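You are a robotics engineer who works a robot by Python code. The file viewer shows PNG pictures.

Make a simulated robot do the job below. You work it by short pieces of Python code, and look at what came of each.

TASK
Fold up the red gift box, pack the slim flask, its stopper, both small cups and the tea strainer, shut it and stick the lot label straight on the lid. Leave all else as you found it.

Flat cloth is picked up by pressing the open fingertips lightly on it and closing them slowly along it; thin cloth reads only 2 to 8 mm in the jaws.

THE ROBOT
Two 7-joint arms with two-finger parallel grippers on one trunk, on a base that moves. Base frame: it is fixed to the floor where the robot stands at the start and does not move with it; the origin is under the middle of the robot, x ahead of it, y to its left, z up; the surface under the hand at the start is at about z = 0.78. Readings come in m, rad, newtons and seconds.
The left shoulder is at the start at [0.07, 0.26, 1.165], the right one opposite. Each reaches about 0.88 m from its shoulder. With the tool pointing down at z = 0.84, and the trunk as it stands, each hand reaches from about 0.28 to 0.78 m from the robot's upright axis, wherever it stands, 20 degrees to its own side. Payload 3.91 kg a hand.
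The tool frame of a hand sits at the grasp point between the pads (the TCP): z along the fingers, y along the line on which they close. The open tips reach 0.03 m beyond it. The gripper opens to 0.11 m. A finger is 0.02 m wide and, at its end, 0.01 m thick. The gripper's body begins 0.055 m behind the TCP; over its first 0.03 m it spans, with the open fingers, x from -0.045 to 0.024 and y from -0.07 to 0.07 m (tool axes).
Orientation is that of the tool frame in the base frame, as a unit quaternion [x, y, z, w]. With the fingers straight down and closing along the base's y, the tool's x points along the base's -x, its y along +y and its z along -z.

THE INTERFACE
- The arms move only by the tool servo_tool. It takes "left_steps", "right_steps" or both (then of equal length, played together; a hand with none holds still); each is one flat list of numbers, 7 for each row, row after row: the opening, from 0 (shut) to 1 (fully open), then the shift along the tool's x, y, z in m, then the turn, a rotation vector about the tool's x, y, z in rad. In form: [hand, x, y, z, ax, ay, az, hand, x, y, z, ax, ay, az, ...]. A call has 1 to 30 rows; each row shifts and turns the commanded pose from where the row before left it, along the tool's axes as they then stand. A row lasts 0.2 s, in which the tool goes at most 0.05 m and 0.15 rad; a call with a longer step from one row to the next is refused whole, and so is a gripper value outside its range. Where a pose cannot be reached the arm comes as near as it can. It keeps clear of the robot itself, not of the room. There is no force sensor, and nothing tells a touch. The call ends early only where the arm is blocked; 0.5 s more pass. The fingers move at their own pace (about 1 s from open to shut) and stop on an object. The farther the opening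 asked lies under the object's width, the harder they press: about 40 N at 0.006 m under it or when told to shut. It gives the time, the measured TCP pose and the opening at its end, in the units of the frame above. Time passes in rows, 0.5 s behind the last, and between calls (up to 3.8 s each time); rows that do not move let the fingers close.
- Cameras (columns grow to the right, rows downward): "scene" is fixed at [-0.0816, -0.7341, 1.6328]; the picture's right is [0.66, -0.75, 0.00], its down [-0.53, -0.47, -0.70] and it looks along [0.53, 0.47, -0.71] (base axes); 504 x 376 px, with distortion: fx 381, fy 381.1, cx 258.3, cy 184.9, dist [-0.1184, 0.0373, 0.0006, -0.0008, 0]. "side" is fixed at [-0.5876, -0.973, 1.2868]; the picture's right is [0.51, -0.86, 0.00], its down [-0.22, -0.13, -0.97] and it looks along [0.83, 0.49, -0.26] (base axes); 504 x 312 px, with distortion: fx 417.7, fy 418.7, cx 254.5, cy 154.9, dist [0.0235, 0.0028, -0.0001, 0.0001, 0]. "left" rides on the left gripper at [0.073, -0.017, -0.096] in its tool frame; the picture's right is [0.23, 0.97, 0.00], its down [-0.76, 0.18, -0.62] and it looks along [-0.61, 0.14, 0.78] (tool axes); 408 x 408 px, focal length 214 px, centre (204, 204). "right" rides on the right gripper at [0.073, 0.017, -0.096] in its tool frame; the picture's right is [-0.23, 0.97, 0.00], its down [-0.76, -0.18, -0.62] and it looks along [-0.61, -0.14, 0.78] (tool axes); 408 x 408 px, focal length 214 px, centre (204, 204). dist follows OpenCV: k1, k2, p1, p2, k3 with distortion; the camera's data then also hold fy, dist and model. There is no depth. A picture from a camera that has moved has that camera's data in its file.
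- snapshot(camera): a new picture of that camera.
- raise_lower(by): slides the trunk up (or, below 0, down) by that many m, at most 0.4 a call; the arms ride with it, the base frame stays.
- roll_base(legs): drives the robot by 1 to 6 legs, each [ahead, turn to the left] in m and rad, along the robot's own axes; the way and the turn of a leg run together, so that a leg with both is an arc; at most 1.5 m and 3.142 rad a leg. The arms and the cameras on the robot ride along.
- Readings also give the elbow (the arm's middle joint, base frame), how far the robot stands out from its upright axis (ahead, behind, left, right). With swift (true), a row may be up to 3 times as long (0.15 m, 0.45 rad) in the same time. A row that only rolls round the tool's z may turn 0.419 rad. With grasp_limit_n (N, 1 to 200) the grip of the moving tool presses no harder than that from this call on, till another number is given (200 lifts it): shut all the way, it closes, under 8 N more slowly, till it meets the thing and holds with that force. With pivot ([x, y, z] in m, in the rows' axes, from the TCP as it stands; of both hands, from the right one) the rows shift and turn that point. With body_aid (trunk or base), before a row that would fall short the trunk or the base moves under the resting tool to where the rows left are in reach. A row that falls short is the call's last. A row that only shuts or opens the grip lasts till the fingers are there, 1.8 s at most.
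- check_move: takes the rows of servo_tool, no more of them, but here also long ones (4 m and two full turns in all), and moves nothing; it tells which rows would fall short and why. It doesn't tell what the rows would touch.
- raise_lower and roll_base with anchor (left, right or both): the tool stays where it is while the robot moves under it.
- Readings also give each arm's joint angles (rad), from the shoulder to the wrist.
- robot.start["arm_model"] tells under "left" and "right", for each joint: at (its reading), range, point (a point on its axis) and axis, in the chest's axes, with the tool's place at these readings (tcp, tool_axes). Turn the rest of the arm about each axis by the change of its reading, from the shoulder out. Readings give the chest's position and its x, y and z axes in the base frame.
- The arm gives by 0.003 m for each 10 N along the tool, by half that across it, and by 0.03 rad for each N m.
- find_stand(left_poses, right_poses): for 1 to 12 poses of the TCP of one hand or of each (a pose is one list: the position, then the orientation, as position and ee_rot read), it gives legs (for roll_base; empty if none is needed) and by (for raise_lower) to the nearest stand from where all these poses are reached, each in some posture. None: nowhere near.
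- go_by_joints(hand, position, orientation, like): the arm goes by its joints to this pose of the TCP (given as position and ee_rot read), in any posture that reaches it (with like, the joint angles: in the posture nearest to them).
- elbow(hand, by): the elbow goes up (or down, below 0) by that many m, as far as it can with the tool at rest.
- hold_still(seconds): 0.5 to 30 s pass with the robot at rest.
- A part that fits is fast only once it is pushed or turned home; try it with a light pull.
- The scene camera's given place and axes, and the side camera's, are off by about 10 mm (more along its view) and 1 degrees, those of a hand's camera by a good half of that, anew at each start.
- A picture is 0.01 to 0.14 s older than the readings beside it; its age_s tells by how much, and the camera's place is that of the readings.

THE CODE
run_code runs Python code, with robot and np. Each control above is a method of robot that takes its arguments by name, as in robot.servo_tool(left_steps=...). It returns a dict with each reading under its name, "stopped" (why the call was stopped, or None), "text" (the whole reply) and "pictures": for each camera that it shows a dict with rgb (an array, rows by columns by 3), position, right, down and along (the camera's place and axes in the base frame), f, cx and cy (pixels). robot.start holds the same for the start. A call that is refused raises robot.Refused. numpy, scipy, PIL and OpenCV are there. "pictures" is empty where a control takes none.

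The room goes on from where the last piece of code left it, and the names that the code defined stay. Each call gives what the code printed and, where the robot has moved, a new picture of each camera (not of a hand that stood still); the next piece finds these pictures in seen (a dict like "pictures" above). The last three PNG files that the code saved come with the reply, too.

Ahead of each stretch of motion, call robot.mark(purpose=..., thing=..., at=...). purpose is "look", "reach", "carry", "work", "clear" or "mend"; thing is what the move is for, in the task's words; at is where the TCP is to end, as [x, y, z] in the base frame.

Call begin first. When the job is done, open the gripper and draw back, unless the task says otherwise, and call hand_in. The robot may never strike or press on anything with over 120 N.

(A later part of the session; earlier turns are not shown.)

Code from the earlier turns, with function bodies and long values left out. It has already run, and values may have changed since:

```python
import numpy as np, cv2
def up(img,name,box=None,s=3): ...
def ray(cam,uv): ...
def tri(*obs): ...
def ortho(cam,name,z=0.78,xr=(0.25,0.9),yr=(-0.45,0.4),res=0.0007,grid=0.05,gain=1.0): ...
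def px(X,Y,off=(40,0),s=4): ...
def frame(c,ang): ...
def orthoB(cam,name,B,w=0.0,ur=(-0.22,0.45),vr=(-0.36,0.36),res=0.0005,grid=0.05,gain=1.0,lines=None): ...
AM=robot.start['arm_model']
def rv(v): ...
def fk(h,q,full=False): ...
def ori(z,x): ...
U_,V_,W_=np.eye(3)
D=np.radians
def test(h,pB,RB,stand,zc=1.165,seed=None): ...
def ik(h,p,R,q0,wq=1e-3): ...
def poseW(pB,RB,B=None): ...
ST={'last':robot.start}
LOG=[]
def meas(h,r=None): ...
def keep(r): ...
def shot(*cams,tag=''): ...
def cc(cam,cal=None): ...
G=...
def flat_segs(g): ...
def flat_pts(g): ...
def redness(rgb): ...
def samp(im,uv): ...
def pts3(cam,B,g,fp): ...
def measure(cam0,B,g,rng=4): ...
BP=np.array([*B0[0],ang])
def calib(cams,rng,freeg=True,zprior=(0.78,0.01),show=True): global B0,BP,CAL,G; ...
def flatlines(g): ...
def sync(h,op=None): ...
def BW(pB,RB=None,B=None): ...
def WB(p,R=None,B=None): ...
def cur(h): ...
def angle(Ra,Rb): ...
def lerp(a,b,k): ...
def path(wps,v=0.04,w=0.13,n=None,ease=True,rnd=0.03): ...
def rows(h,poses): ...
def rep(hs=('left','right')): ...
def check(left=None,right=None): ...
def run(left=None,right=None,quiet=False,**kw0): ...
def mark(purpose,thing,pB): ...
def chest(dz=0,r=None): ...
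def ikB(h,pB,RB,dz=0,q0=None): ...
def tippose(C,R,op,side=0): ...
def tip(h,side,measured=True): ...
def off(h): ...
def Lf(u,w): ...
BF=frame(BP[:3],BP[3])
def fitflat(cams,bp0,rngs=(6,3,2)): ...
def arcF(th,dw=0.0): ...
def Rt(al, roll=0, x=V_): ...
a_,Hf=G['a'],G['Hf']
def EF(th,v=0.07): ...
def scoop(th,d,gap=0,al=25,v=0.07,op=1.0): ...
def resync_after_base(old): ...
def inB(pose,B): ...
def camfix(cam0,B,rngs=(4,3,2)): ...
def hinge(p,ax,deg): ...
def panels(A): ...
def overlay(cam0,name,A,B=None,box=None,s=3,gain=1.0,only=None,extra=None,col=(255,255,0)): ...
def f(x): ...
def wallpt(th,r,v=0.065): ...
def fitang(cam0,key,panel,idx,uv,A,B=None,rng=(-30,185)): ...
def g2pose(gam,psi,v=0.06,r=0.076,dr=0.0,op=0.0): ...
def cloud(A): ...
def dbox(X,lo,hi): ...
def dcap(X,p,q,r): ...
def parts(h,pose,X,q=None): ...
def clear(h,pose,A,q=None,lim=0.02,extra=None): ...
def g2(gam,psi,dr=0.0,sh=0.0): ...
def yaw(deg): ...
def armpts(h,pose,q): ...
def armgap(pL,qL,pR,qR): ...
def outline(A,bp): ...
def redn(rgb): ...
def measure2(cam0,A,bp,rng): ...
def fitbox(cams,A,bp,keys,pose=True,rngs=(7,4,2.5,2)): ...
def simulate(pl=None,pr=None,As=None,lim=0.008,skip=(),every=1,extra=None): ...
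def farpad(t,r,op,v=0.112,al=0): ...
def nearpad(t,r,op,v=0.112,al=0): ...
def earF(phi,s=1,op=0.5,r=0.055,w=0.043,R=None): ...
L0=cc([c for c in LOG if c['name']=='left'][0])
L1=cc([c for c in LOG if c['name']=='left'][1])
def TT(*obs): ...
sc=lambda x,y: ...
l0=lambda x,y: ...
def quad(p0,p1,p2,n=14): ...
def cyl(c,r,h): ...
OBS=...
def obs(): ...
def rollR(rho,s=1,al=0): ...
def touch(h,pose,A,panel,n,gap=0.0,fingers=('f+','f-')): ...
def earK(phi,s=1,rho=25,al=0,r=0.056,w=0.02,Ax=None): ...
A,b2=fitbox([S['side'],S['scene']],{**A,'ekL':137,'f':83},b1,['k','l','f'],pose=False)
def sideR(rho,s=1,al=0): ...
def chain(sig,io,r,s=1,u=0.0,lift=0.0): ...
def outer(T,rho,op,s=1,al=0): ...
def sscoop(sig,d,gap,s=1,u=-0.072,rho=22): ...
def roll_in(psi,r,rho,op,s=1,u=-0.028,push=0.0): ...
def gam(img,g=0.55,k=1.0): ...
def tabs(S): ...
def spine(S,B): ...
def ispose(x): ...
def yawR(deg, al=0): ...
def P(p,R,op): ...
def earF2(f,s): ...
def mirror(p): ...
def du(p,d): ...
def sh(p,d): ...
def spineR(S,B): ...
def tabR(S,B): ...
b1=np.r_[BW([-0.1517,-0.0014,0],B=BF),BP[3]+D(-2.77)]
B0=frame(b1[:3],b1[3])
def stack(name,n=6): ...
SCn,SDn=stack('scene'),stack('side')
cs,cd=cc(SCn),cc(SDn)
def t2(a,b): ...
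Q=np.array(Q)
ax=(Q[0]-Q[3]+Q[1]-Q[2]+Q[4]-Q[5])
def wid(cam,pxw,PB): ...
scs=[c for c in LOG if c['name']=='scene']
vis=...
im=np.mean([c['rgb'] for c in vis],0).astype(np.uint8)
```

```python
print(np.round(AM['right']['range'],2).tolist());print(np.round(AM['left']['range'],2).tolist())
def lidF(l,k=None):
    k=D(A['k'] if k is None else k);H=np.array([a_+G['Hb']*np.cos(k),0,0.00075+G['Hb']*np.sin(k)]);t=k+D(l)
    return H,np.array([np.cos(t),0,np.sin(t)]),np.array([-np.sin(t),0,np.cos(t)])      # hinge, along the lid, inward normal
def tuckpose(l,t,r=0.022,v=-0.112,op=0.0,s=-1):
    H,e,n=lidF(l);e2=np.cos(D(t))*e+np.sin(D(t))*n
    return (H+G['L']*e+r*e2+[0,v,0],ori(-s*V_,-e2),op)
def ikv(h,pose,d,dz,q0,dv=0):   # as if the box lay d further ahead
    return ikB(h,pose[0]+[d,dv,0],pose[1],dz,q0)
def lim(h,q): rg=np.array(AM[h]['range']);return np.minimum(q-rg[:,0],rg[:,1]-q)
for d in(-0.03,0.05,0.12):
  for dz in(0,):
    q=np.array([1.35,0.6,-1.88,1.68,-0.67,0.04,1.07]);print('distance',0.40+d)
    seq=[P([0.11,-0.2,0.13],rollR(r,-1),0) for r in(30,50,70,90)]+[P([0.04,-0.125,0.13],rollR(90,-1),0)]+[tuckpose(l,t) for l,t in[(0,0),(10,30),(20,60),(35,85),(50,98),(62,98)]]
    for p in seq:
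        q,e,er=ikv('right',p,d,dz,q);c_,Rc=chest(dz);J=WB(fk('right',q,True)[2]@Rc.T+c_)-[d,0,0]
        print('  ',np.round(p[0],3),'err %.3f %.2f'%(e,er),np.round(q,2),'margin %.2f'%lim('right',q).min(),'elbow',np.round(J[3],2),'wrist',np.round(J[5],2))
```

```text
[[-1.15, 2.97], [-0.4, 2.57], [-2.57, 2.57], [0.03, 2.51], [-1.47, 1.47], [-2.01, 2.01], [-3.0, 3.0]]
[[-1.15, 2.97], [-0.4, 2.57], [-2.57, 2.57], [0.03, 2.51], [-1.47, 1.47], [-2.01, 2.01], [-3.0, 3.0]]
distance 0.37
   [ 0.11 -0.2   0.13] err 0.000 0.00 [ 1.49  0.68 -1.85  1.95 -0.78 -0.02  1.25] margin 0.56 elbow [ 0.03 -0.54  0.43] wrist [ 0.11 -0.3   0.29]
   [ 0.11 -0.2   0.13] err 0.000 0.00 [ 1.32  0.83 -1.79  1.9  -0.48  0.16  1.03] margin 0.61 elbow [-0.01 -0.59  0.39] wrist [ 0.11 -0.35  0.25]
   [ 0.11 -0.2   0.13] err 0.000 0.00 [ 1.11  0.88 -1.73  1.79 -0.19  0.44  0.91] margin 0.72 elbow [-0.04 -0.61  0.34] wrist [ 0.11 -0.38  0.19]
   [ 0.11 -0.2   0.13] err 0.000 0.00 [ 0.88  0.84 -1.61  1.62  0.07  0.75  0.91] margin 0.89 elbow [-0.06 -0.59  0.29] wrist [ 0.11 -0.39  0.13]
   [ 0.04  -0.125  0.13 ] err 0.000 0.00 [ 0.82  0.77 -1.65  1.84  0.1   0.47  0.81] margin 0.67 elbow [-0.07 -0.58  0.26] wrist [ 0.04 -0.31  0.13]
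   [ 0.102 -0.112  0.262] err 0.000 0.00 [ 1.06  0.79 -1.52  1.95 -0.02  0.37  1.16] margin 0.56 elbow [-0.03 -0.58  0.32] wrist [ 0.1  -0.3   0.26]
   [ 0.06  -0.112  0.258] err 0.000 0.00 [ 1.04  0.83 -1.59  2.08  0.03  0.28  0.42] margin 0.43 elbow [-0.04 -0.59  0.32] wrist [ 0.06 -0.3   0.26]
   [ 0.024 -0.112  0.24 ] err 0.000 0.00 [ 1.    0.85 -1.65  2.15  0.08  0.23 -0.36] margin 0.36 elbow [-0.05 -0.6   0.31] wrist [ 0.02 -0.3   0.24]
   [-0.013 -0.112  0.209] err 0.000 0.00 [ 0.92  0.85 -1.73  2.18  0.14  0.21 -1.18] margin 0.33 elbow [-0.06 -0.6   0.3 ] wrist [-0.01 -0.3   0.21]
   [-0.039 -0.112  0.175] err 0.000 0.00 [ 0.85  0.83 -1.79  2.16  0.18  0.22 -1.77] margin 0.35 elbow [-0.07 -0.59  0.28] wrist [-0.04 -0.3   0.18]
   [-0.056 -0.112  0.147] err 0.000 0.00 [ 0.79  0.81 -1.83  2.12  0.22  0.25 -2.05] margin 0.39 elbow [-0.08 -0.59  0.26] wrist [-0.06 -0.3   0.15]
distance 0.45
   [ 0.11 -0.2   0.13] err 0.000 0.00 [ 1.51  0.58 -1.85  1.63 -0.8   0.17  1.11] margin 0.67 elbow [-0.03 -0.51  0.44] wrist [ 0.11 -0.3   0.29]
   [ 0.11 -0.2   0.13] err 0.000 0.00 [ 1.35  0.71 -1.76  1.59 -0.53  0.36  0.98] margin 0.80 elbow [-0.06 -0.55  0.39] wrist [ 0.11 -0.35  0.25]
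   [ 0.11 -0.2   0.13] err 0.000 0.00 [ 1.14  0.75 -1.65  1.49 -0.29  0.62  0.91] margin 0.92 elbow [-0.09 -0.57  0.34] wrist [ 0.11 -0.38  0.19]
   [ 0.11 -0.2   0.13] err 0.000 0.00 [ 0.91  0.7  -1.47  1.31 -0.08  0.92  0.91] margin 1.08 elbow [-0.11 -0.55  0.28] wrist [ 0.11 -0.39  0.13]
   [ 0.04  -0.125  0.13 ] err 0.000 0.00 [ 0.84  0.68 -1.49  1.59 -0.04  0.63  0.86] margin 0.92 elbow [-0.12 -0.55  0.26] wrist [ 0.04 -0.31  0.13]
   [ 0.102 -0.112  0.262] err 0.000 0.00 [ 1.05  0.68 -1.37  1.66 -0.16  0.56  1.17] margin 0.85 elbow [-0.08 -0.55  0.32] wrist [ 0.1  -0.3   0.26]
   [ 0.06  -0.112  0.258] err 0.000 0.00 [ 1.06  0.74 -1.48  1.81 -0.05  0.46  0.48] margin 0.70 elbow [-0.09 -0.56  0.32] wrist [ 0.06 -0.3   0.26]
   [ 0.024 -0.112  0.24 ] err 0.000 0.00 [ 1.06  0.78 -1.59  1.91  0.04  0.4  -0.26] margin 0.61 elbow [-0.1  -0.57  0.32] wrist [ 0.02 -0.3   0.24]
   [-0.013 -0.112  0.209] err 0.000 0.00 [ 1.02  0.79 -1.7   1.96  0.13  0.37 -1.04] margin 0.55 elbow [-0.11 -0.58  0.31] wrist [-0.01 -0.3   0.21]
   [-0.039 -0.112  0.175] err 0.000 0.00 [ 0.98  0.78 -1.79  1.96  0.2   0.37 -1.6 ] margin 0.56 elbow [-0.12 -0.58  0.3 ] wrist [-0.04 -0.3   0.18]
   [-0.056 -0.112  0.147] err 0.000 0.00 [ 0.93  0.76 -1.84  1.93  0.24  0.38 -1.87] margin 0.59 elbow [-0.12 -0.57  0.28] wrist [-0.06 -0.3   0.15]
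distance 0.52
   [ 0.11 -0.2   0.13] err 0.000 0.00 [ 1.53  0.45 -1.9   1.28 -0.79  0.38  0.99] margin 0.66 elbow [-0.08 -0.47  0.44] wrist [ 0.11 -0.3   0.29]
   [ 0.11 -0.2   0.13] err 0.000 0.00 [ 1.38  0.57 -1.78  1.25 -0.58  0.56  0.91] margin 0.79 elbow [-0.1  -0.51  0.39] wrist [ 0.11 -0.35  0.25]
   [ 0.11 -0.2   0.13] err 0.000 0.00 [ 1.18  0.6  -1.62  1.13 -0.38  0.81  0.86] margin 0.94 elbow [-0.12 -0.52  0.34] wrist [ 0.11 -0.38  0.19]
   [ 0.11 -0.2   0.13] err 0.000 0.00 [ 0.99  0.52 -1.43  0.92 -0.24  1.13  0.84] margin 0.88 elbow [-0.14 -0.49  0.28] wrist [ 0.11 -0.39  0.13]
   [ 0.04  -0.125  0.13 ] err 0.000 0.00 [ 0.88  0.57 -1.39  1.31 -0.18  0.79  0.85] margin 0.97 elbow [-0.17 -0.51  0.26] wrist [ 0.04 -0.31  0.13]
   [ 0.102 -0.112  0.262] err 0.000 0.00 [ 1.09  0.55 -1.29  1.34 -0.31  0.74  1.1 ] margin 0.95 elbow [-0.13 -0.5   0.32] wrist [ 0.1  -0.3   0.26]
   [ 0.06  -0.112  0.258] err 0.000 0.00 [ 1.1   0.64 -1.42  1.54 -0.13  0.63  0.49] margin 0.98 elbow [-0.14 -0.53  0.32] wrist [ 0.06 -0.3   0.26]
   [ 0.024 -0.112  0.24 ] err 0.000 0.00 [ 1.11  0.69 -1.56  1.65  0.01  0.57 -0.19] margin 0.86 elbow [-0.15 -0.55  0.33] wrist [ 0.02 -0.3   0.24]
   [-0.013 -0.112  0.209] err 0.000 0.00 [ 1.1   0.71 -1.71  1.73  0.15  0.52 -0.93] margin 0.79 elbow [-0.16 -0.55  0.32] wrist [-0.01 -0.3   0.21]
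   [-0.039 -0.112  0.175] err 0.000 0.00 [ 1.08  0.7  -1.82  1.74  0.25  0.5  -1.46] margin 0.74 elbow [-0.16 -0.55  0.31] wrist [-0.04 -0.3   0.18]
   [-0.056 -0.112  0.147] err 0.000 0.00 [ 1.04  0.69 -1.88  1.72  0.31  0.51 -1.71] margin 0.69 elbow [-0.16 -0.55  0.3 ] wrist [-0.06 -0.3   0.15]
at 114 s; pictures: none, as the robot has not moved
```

```python
def F(p,R,op): return inB(P(p,R,op),BF)
def toF(pose): p,R=WB(*BW(pose[0],pose[1]),B=BF);return (p,R,pose[2])
bT=np.r_[BW([-0.05,0.0,0],B=BF),BP[3]];BT=frame(bT[:3],bT[3])
cl_,cr_=cur('left'),cur('right')
drag=path([cl_,inB(cl_,BT)],n=6)
FLK=np.array([-0.026,-0.545]);fy=4.5
preF=F([*FLK,0.115],yawR(-90+fy),0.8)
waitL=F([0.06,0.292,0.135],yawR(35),0.75)
e0=inB(P([-0.012,0.058,0.04],yawR(0),0.75),BT)
outL=path([drag[-1],e0,inB(P([-0.022,0.058,0.135],yawR(0),0.75),BT),inB(P([-0.03,0.25,0.145],yawR(25),0.75),BT),waitL],v=0.04,rnd=0.025)
pl=[cl_,cl_]+drag+outL
pr=path([cr_,P([-0.03,-0.09,0.14],Rt(0,0,U_),0.1),F([-0.15,-0.25,0.16],yawR(-25),0.4),F([-0.05,-0.50,0.15],yawR(-80),0.8),preF],v=0.042,w=0.14)
print(len(pl),len(pr))
OBS['flask']=np.array([[FLK[0]+x-np.sin(D(fy))*y,FLK[1]+y,z] for x in(-.028,0,.028) for y in np.linspace(-.095,.095,20) for z in(0.03,0.056)])
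OBS['stopper']=np.array([[-0.044+r*np.cos(t),-0.685+r*np.sin(t),z] for r,z in((.022,.018),(.016,.038)) for t in np.linspace(0,6.28,13)])
simulate(None,pr,A,lim=0.012,extra=obs())
_B=B0;plT=[(lambda q:(*WB(*BW(q[0],q[1],_B),B=BT),q[2]))(q) for q in outL];B0=BT
simulate(plT,None,A,lim=0.012,extra=obs());B0=_B
check(pl,pr);
```

```text
21 16
0 gap 0.016  r [-0.028 -0.096  0.082] []
1 gap 0.027  r [-0.029 -0.093  0.121] []
2 gap 0.044  r [-0.024 -0.111  0.142] []
3 gap 0.081  r [-0.014 -0.148  0.147] []
4 gap 0.120  r [-0.004 -0.186  0.152] []
5 gap 0.157  r [ 0.007 -0.224  0.157] []
6 gap 0.195  r [ 0.019 -0.26   0.159] []
7 gap 0.233  r [ 0.034 -0.294  0.158] []
8 gap 0.273  r [ 0.05  -0.327  0.157] []
9 gap 0.314  r [ 0.065 -0.361  0.155] []
10 gap 0.355  r [ 0.081 -0.394  0.154] []
11 gap 0.390  r [ 0.096 -0.428  0.153] []
12 gap 0.426  r [ 0.111 -0.462  0.151] []
13 gap 0.460  r [ 0.127 -0.494  0.145] []
14 gap 0.485  r [ 0.143 -0.523  0.126] []
15 gap 0.497  r [ 0.152 -0.537  0.115] []
0 gap 0.057  l [-0.012  0.059  0.045] [(5, 'cam', 'l'), (10, 'f-', 'iL')]
1 gap 0.047  l [-0.016  0.058  0.082] [(12, 'f-', 'iL')]
2 gap 0.051  l [-0.02   0.059  0.118] []
3 gap 0.070  l [-0.023  0.079  0.136] []
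4 gap 0.101  l [-0.024  0.117  0.138] []
5 gap 0.133  l [-0.026  0.154  0.14 ] []
6 gap 0.167  l [-0.028  0.191  0.142] []
7 gap 0.202  l [-0.029  0.228  0.144] []
8 gap 0.231  l [-0.014  0.254  0.144] []
9 gap 0.253  l [0.021 0.265 0.141] []
10 gap 0.272  l [0.056 0.276 0.139] []
11 gap 0.292  l [0.092 0.287 0.136] []
12 gap 0.301  l [0.11  0.292 0.135] []
CHECK: every row is in reach
at 114 s; pictures: scene, side
```

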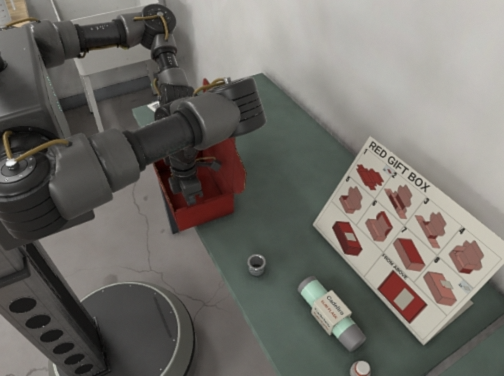

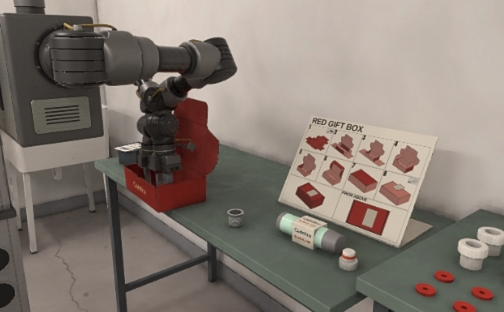

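```python
mark('reach','slim flask (the left hand slides the box onto the table)',preF[0])
drag=path([cl_,inB(cl_,BT)],n=8)
run(left=[cl_,cl_]+drag,right=pr)
S=shot('scene','side','right','left')
Ax,bx=fitbox([S['side'],S['scene']],A,bT,['f','k'],pose=True,rngs=(4,2.5,2));Bx=frame(bx[:3],bx[3])
overlay(S['scene'],'a.png',Ax,B=Bx,box=(130,50,330,250),s=5,gain=1.3)
overlay(S['side'],'b.png',Ax,B=Bx,box=(110,80,290,230),s=6,gain=1.3)
orthoB(cc(S['right']),'c.png',BF,w=0.056,ur=(-0.14,0.1),vr=(-0.76,-0.42),res=0.0003,grid=0.02)
```

```text
NOTE ["left joints allow a turn about the tool's z of: [2.967, -3.316]", "right joints allow a turn about the tool's z of: [2.618, -3.491]"]
left t 118.2 at [0.0877 0.0668 0.0321] off mm [-2.4 -2.8  4.1] rot off [-0.017  0.006 -0.009] width 0.0877 q [ 1.51  0.24 -2.11  1.62 -1.02 -0.08 -0.2 ]
right t 118.2 at [ 0.1521 -0.5365  0.1149] off mm [ 0.2  0.4 -0.1] rot off [ 0.006 -0.001  0.002] width 0.0874 q [ 1.72  0.89 -2.18  1.46 -1.09  0.15  0.49]
fit [('side', 196), ('scene', 181)] at [-0.0548 -0.0034] turn 0.08 {'f': '86.0+-0.7', 'k': '86.1+-0.1'}
at 118 s; pictures: scene, right, left, side, a.png, b.png, c.png
```

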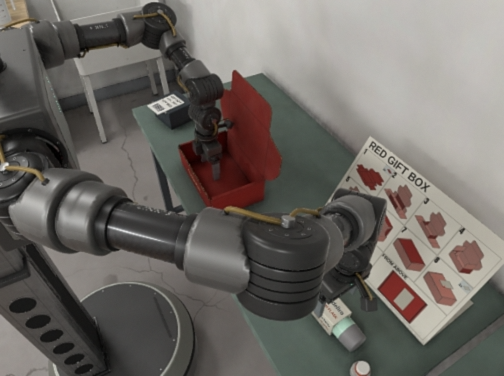

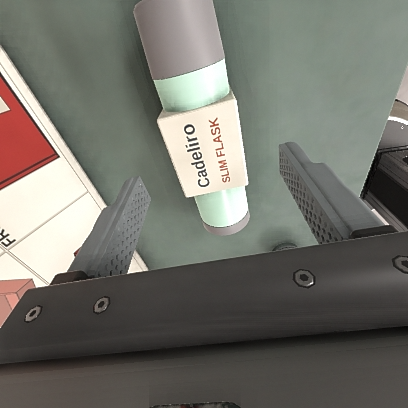

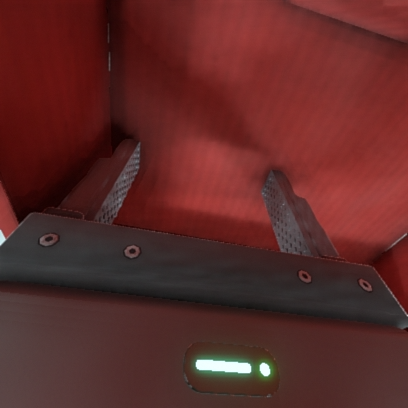

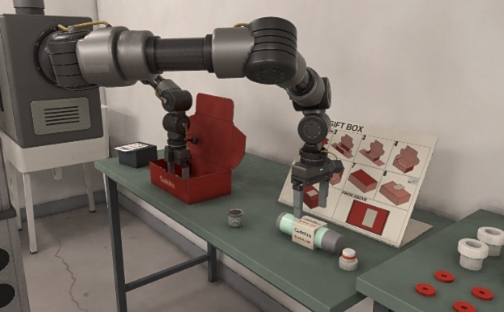

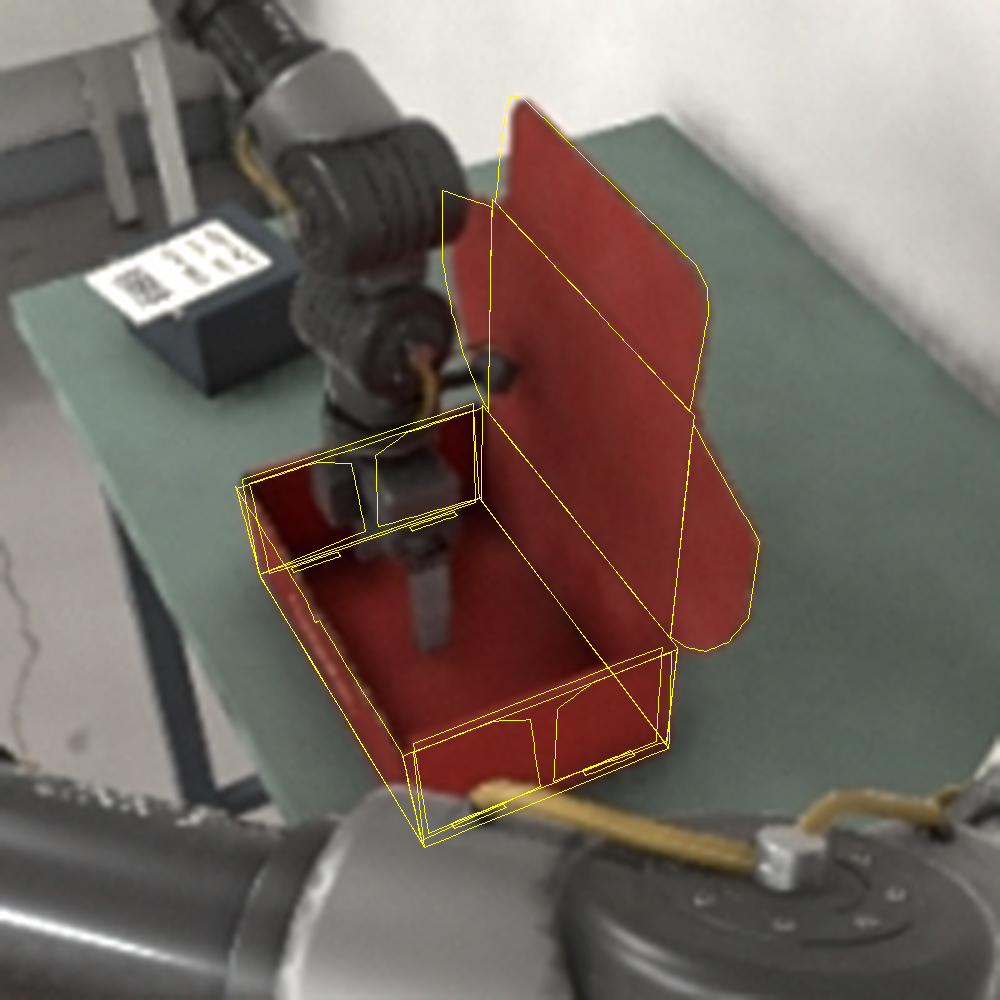

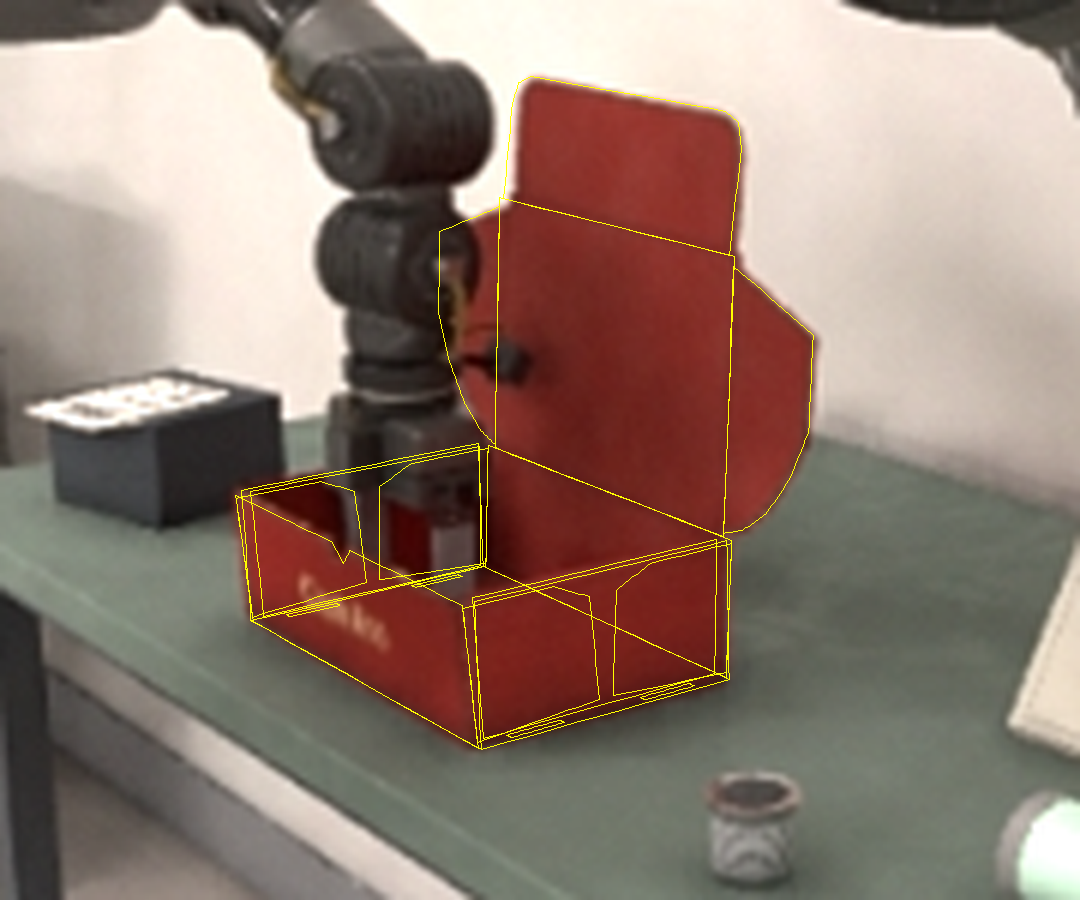

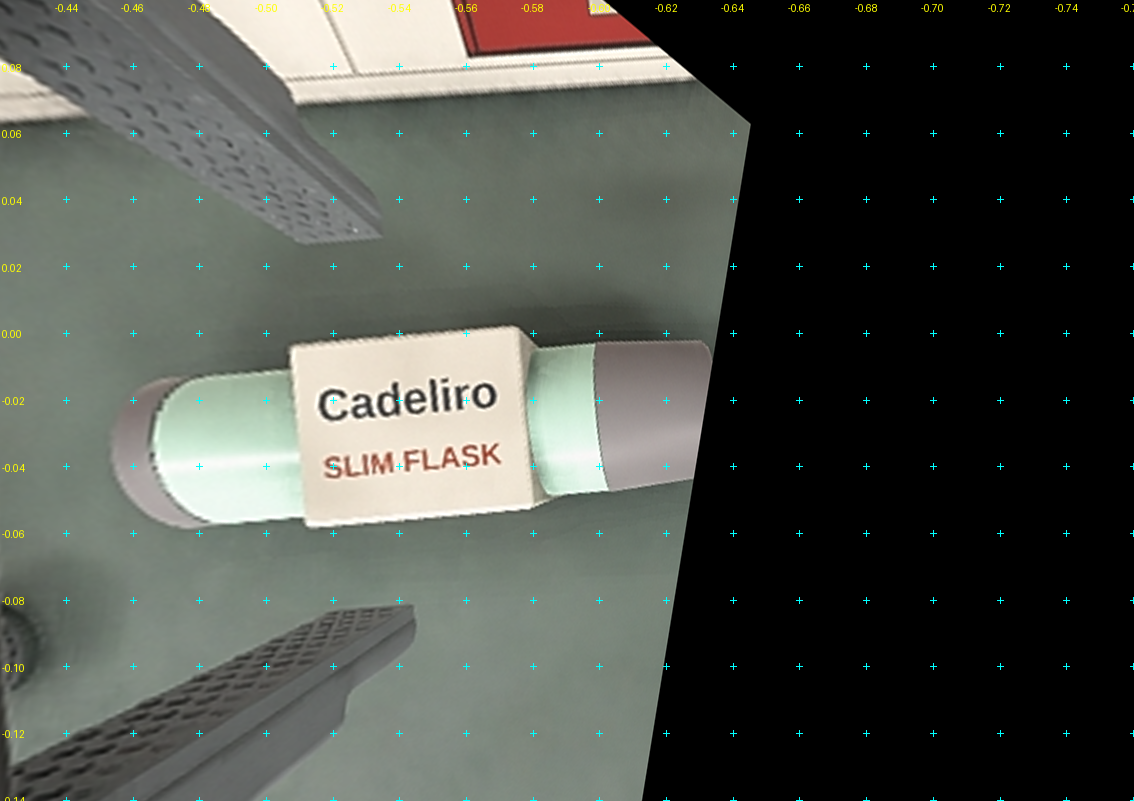

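```python
b1=np.r_[BW([-0.0535,-0.002,0],B=BF),BP[3]];B0=frame(b1[:3],b1[3]);A.update(f=85.5,k=86)
FLK=np.array([-0.028,-0.544]);fy=4.6
gF=F([*FLK,0.042],yawR(-90+fy),0.75)
waitL=F([0.06,0.292,0.135],yawR(35),0.75)
cl_=cur('left')
outL=path([cl_,P([-0.012,0.058,0.042],yawR(0),0.75),P([-0.022,0.058,0.135],yawR(0),0.75),P([-0.03,0.25,0.145],yawR(25),0.75),waitL],v=0.043,rnd=0.025)
pr=path([cur('right'),gF],n=4)+[(gF[0],gF[1],0.0)]
mark('reach','slim flask',gF[0])
run(left=outL,right=pr,grasp_limit_n=30)
S=shot('scene','side','right')
up(S['right']['rgb'],'a.png',s=2)
```

```text
NOTE ["left joints allow a turn about the tool's z of: [2.967, -3.316]", "right joints allow a turn about the tool's z of: [2.793, -3.491]"]
left t 121.8 at [0.1128 0.2924 0.134 ] off mm [-0.7 -1.6 -1. ] rot off [-0.004 -0.002  0.002] width 0.0832 q [ 1.68  0.58 -2.12  1.25 -1.13  0.23 -0.25]
right t 121.8 at [ 0.0252 -0.5415  0.0419] off mm [-0.3  0.5 -0.1] rot off [ 0.006  0.001 -0.001] width 0.0557 q [ 1.51  0.86 -2.12  1.35 -0.97  0.09  0.45]
at 122 s; pictures: scene, right, left, side, a.png
```

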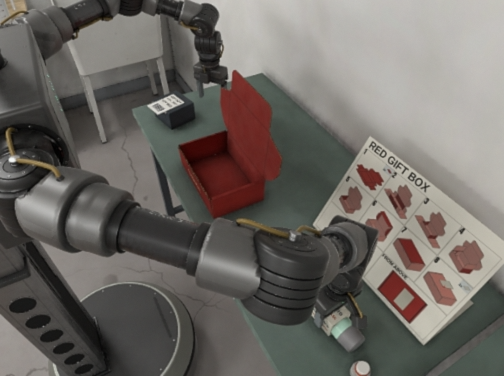

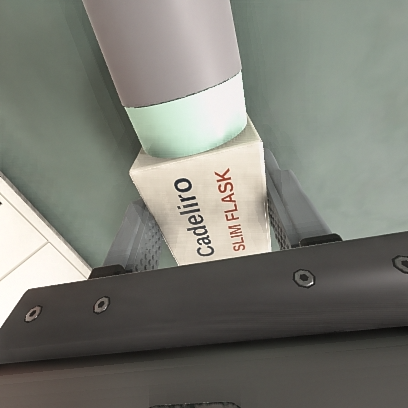

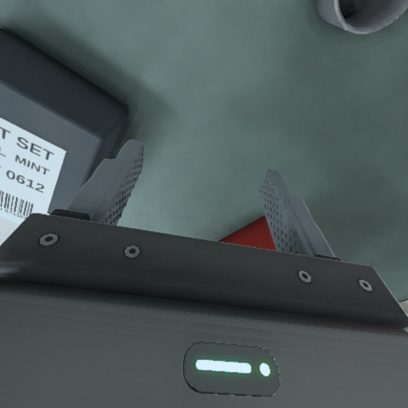

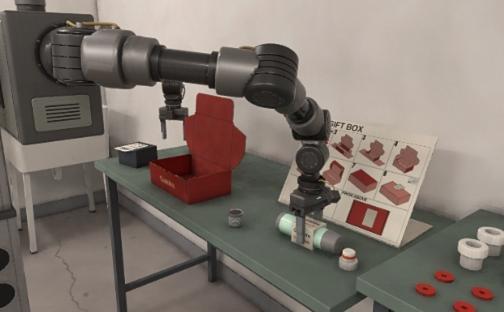

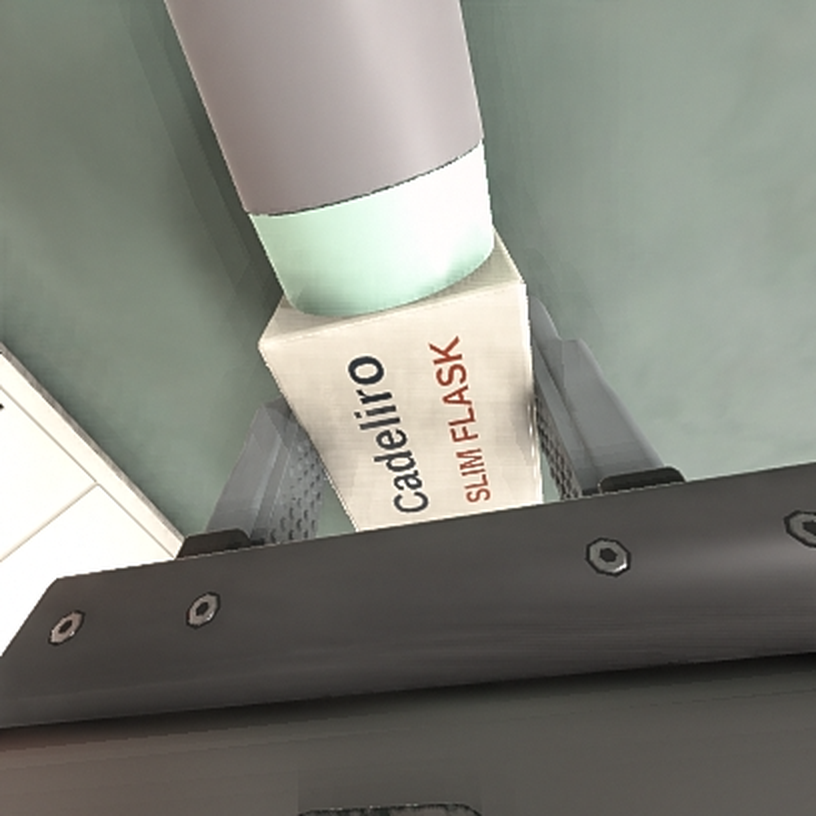

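```python
c=cur('right');Rf=yawR(-90)
pr=path([c,P([0.022,-0.53,0.11],c[1],0),P([0.008,-0.33,0.155],Rf,0),P([0.008,-0.06,0.155],Rf,0),P([0.016,0.0,0.14],Rf,0)],v=0.042,rnd=0.04)
simulate(None,pr,A,lim=0.012,extra={k:v for k,v in obs().items() if k!='flask'},every=3)
mark('carry','slim flask',[0.023,0,0.0435])
run(right=pr)
S=shot('scene','side','right')
Ax,bx=fitbox([S['side'],S['scene'],S['right']],A,b1,['f','k'],pose=True,rngs=(4,2.5,2));Bx=frame(bx[:3],bx[3])
overlay(S['right'],'a.png',A,s=2)
overlay(S['side'],'b.png',A,box=(110,80,290,230),s=6,gain=1.3)
```

```text
0 gap 0.710  r [ 0.024 -0.538  0.062] []
3 gap 0.633  r [ 0.017 -0.459  0.126] []
6 gap 0.518  r [ 0.009 -0.341  0.151] []
9 gap 0.399  r [ 0.008 -0.22   0.155] []
12 gap 0.282  r [ 0.008 -0.099  0.155] []
15 gap 0.185  r [0.016 0.    0.14 ] [(9, 'body', 'l'), (12, 'body', 't')]
NOTE ["right joints allow a turn about the tool's z of: [1.571, -4.887]"]
right t 125.6 at [ 0.0137 -0.0003  0.1387] off mm [-2.3 -0.3 -1.3] rot off [0.001 0.002 0.002] width 0.0557 q [ 1.68 -0.24 -1.99  1.24 -1.18  0.24  1.5 ]
fit [('side', 209), ('scene', 190), ('right', 13)] at [-0.055  -0.0035] turn -0.15 {'f': '86.1+-0.4', 'k': '85.8+-0.1'}
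at 126 s; pictures: scene, right, side, a.png, b.png
```

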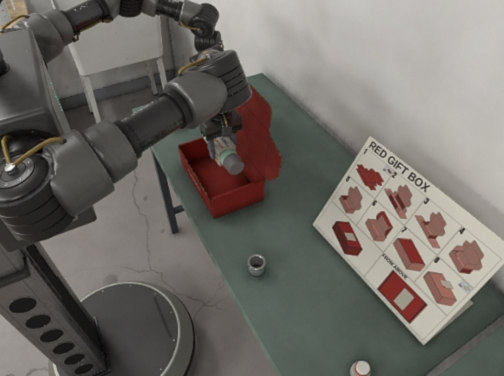

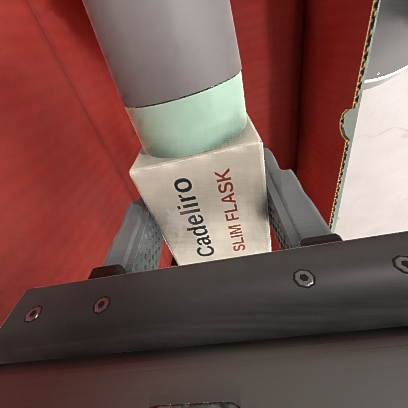

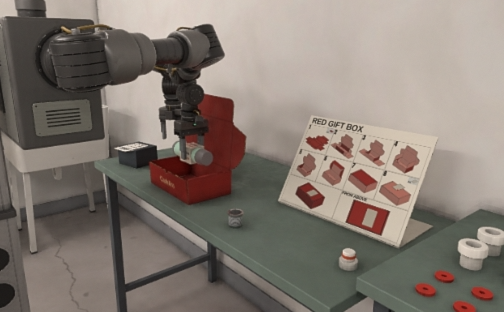

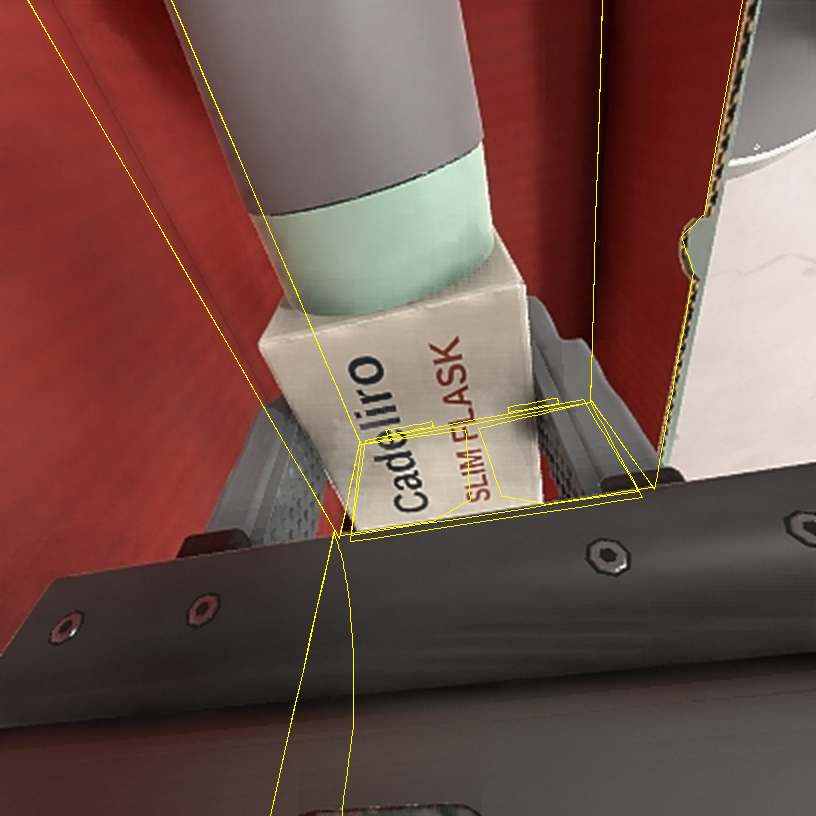

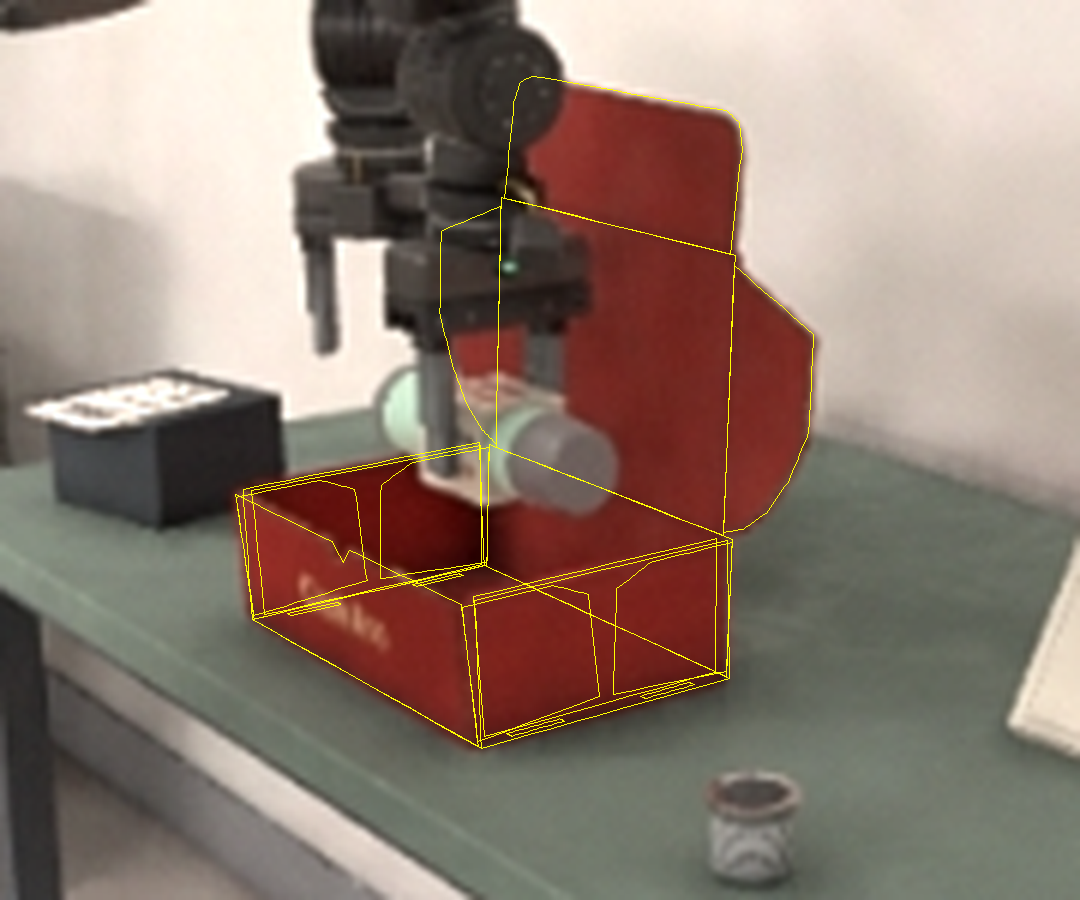

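```python
c=cur('right');pF=P([0.022,0.0,0.043],Rf,0)
dn=path([c,P([0.020,0,0.09],Rf,0),pF],n=5)
mark('carry','slim flask',pF[0])
run(right=dn+[P(pF[0],Rf,0.61)])
S=shot('right');up(S['right']['rgb'],'b.png',s=2)
STP=np.array([-0.045,-0.685])
preS=F([*STP,0.105],yawR(-90),0.55)
pr=path([cur('right'),P([0.018,0,0.135],Rf,0.61),P([0.005,-0.15,0.15],Rf,0.6),F([-0.045,-0.63,0.135],Rf,0.55),preS],v=0.046,rnd=0.035)
OBS.pop('flask')
simulate(None,pr,A,lim=0.008,extra=obs(),every=3);check(None,pr)
mark('reach','stopper',F([*STP,0.051],Rf,0)[0])
run(right=pr)
S=shot('scene','side','right')
orthoB(cc(S['right']),'c.png',BF,w=0.038,ur=(-0.11,0.02),vr=(-0.76,-0.61),res=0.00015,grid=0.01)
overlay(S['scene'],'a.png',A,box=(150,90,300,240),s=6,gain=1.3)
```

```text
NOTE ["right joints allow a turn about the tool's z of: [1.92, -1.745]"]
right t 127.3 at [ 0.0215 -0.0011  0.0432] off mm [-0.5 -1.1  0.2] rot off [-0.005 -0.004  0.003] width 0.0667 q [ 1.48 -0.31 -2.13  1.02 -1.07  0.19  1.4 ]
0 gap 0.191  r [0.021 0.    0.065] [(-1, 'body', 'l')]
3 gap 0.244  r [ 0.013 -0.06   0.141] []
6 gap 0.370  r [ 0.005 -0.19   0.149] []
9 gap 0.497  r [ 0.006 -0.32   0.145] []
12 gap 0.624  r [ 0.007 -0.451  0.141] []
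15 gap 0.745  r [ 0.008 -0.582  0.136] []
18 gap 0.832  r [ 0.008 -0.683  0.105] []
CHECK: every row is in reach
NOTE ["right joints allow a turn about the tool's z of: [2.967, -3.316]"]
right t 131.6 at [ 0.0073 -0.6829  0.107 ] off mm [-1.2  0.1  2. ] rot off [-0.002  0.001 -0.001] width 0.0604 q [ 1.68  1.02 -2.17  1.12 -1.14  0.26  0.14]
at 132 s; pictures: scene, right, side, b.png, c.png, a.png
```

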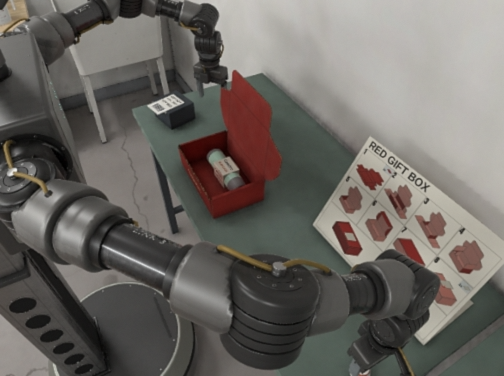

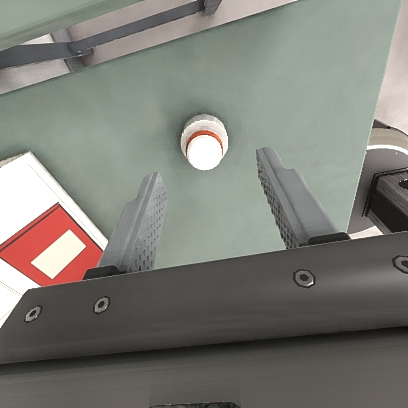

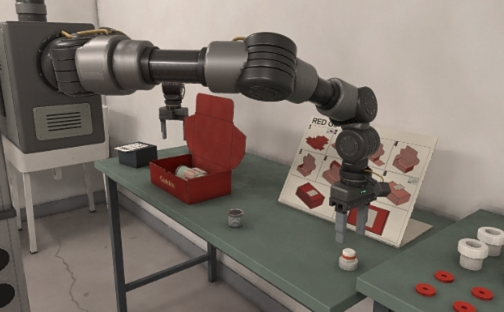

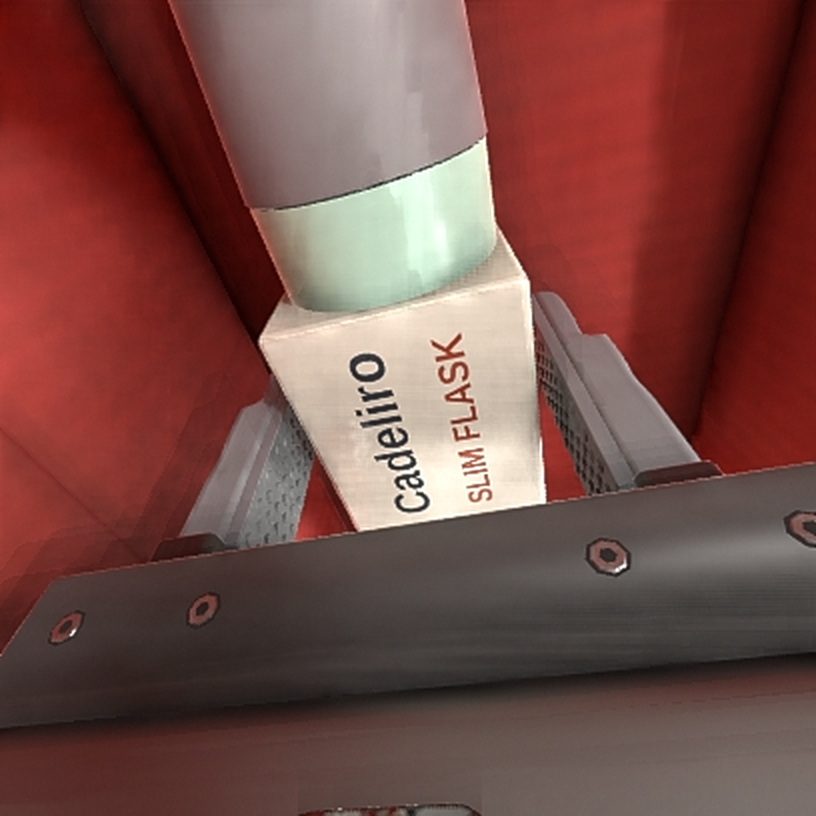

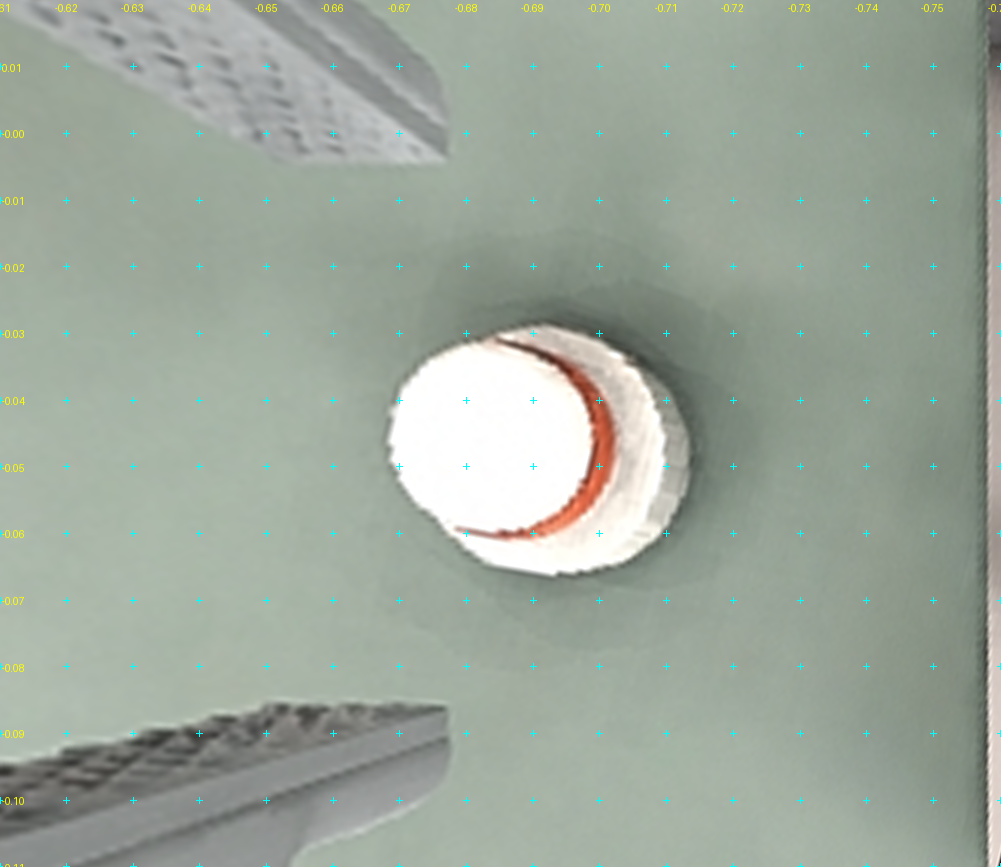

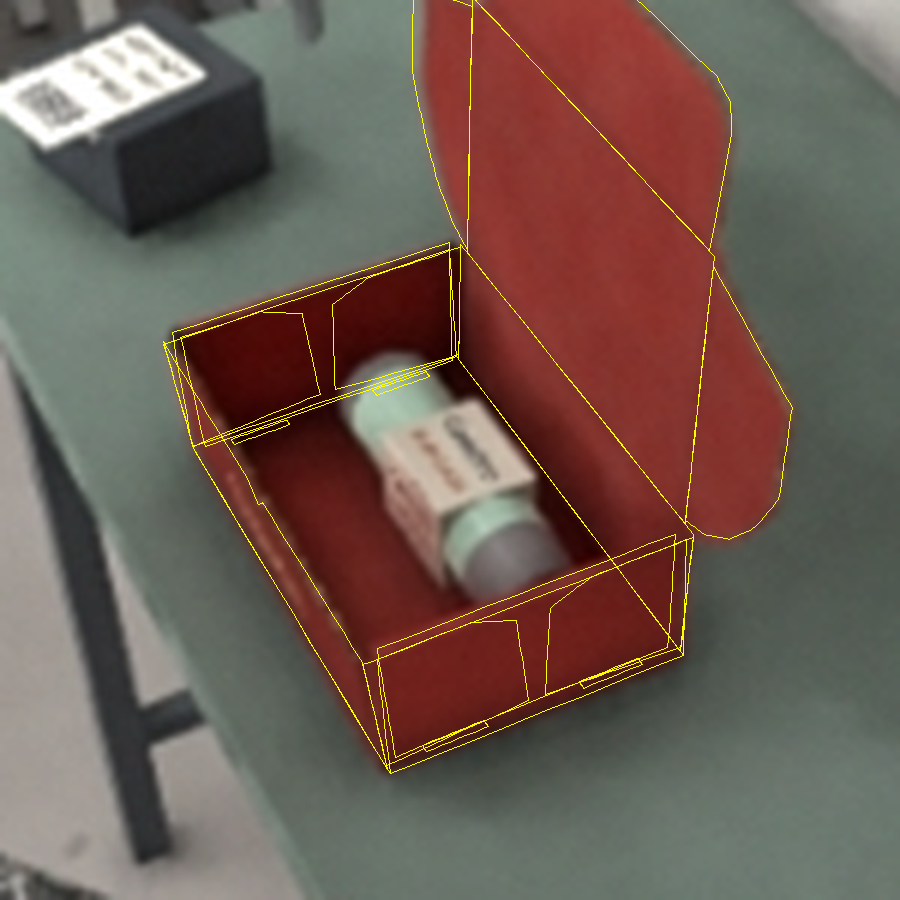

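```python
STP=np.array([-0.045,-0.6825]);gS=F([*STP,0.0505],Rf,0.5)
mark('reach','stopper',gS[0])
run(right=path([cur('right'),gS],n=3)+[(gS[0],gS[1],0.0)],grasp_limit_n=15)
S=shot('right');up(S['right']['rgb'],'b.png',s=2)
w=ST['last']['right_width'];assert 0.024<w<0.04,w
c=cur('right');pS=P([-0.040,-0.093,0.0515],Rf,0)
pr=path([c,P(c[0]+[-0.002,0.01,0.06],Rf,0),P([-0.025,-0.40,0.15],Rf,0),P([-0.04,-0.12,0.155],Rf,0),P([-0.040,-0.093,0.135],Rf,0)],v=0.046,rnd=0.035)
mark('carry','stopper',pS[0])
run(right=pr)
S=shot('scene','side','right')
overlay(S['right'],'a.png',A,s=2,gain=1.3)
Ax,bx=fitbox([S['side'],S['scene'],S['right']],A,b1,['f','k','l'],pose=True,rngs=(4,2.5,2))
```

```text
NOTE ["right joints allow a turn about the tool's z of: [3.142, -3.316]"]
right t 135.3 at [ 0.0077 -0.6811  0.0514] off mm [-0.8 -0.6  0.9] rot off [ 0.004 -0.001  0.   ] width 0.0296 q [ 1.53  0.98 -2.14  1.04 -1.02  0.27  0.14]
NOTE ["right joints allow a turn about the tool's z of: [1.222, -4.887]"]
right t 139.1 at [-0.0407 -0.0915  0.1339] off mm [-0.7  1.5 -1.1] rot off [ 0.002 -0.001  0.002] width 0.0296 q [ 1.7   0.03 -1.94  1.75 -1.18  0.06  1.71]
fit [('side', 227), ('scene', 153), ('right', 77)] at [-0.0554 -0.007 ] turn -0.28 {'f': '85.9+-0.2', 'k': '87.8+-0.5', 'l': '-3.2+-0.8'}
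at 139 s; pictures: scene, right, side, b.png, a.png
```

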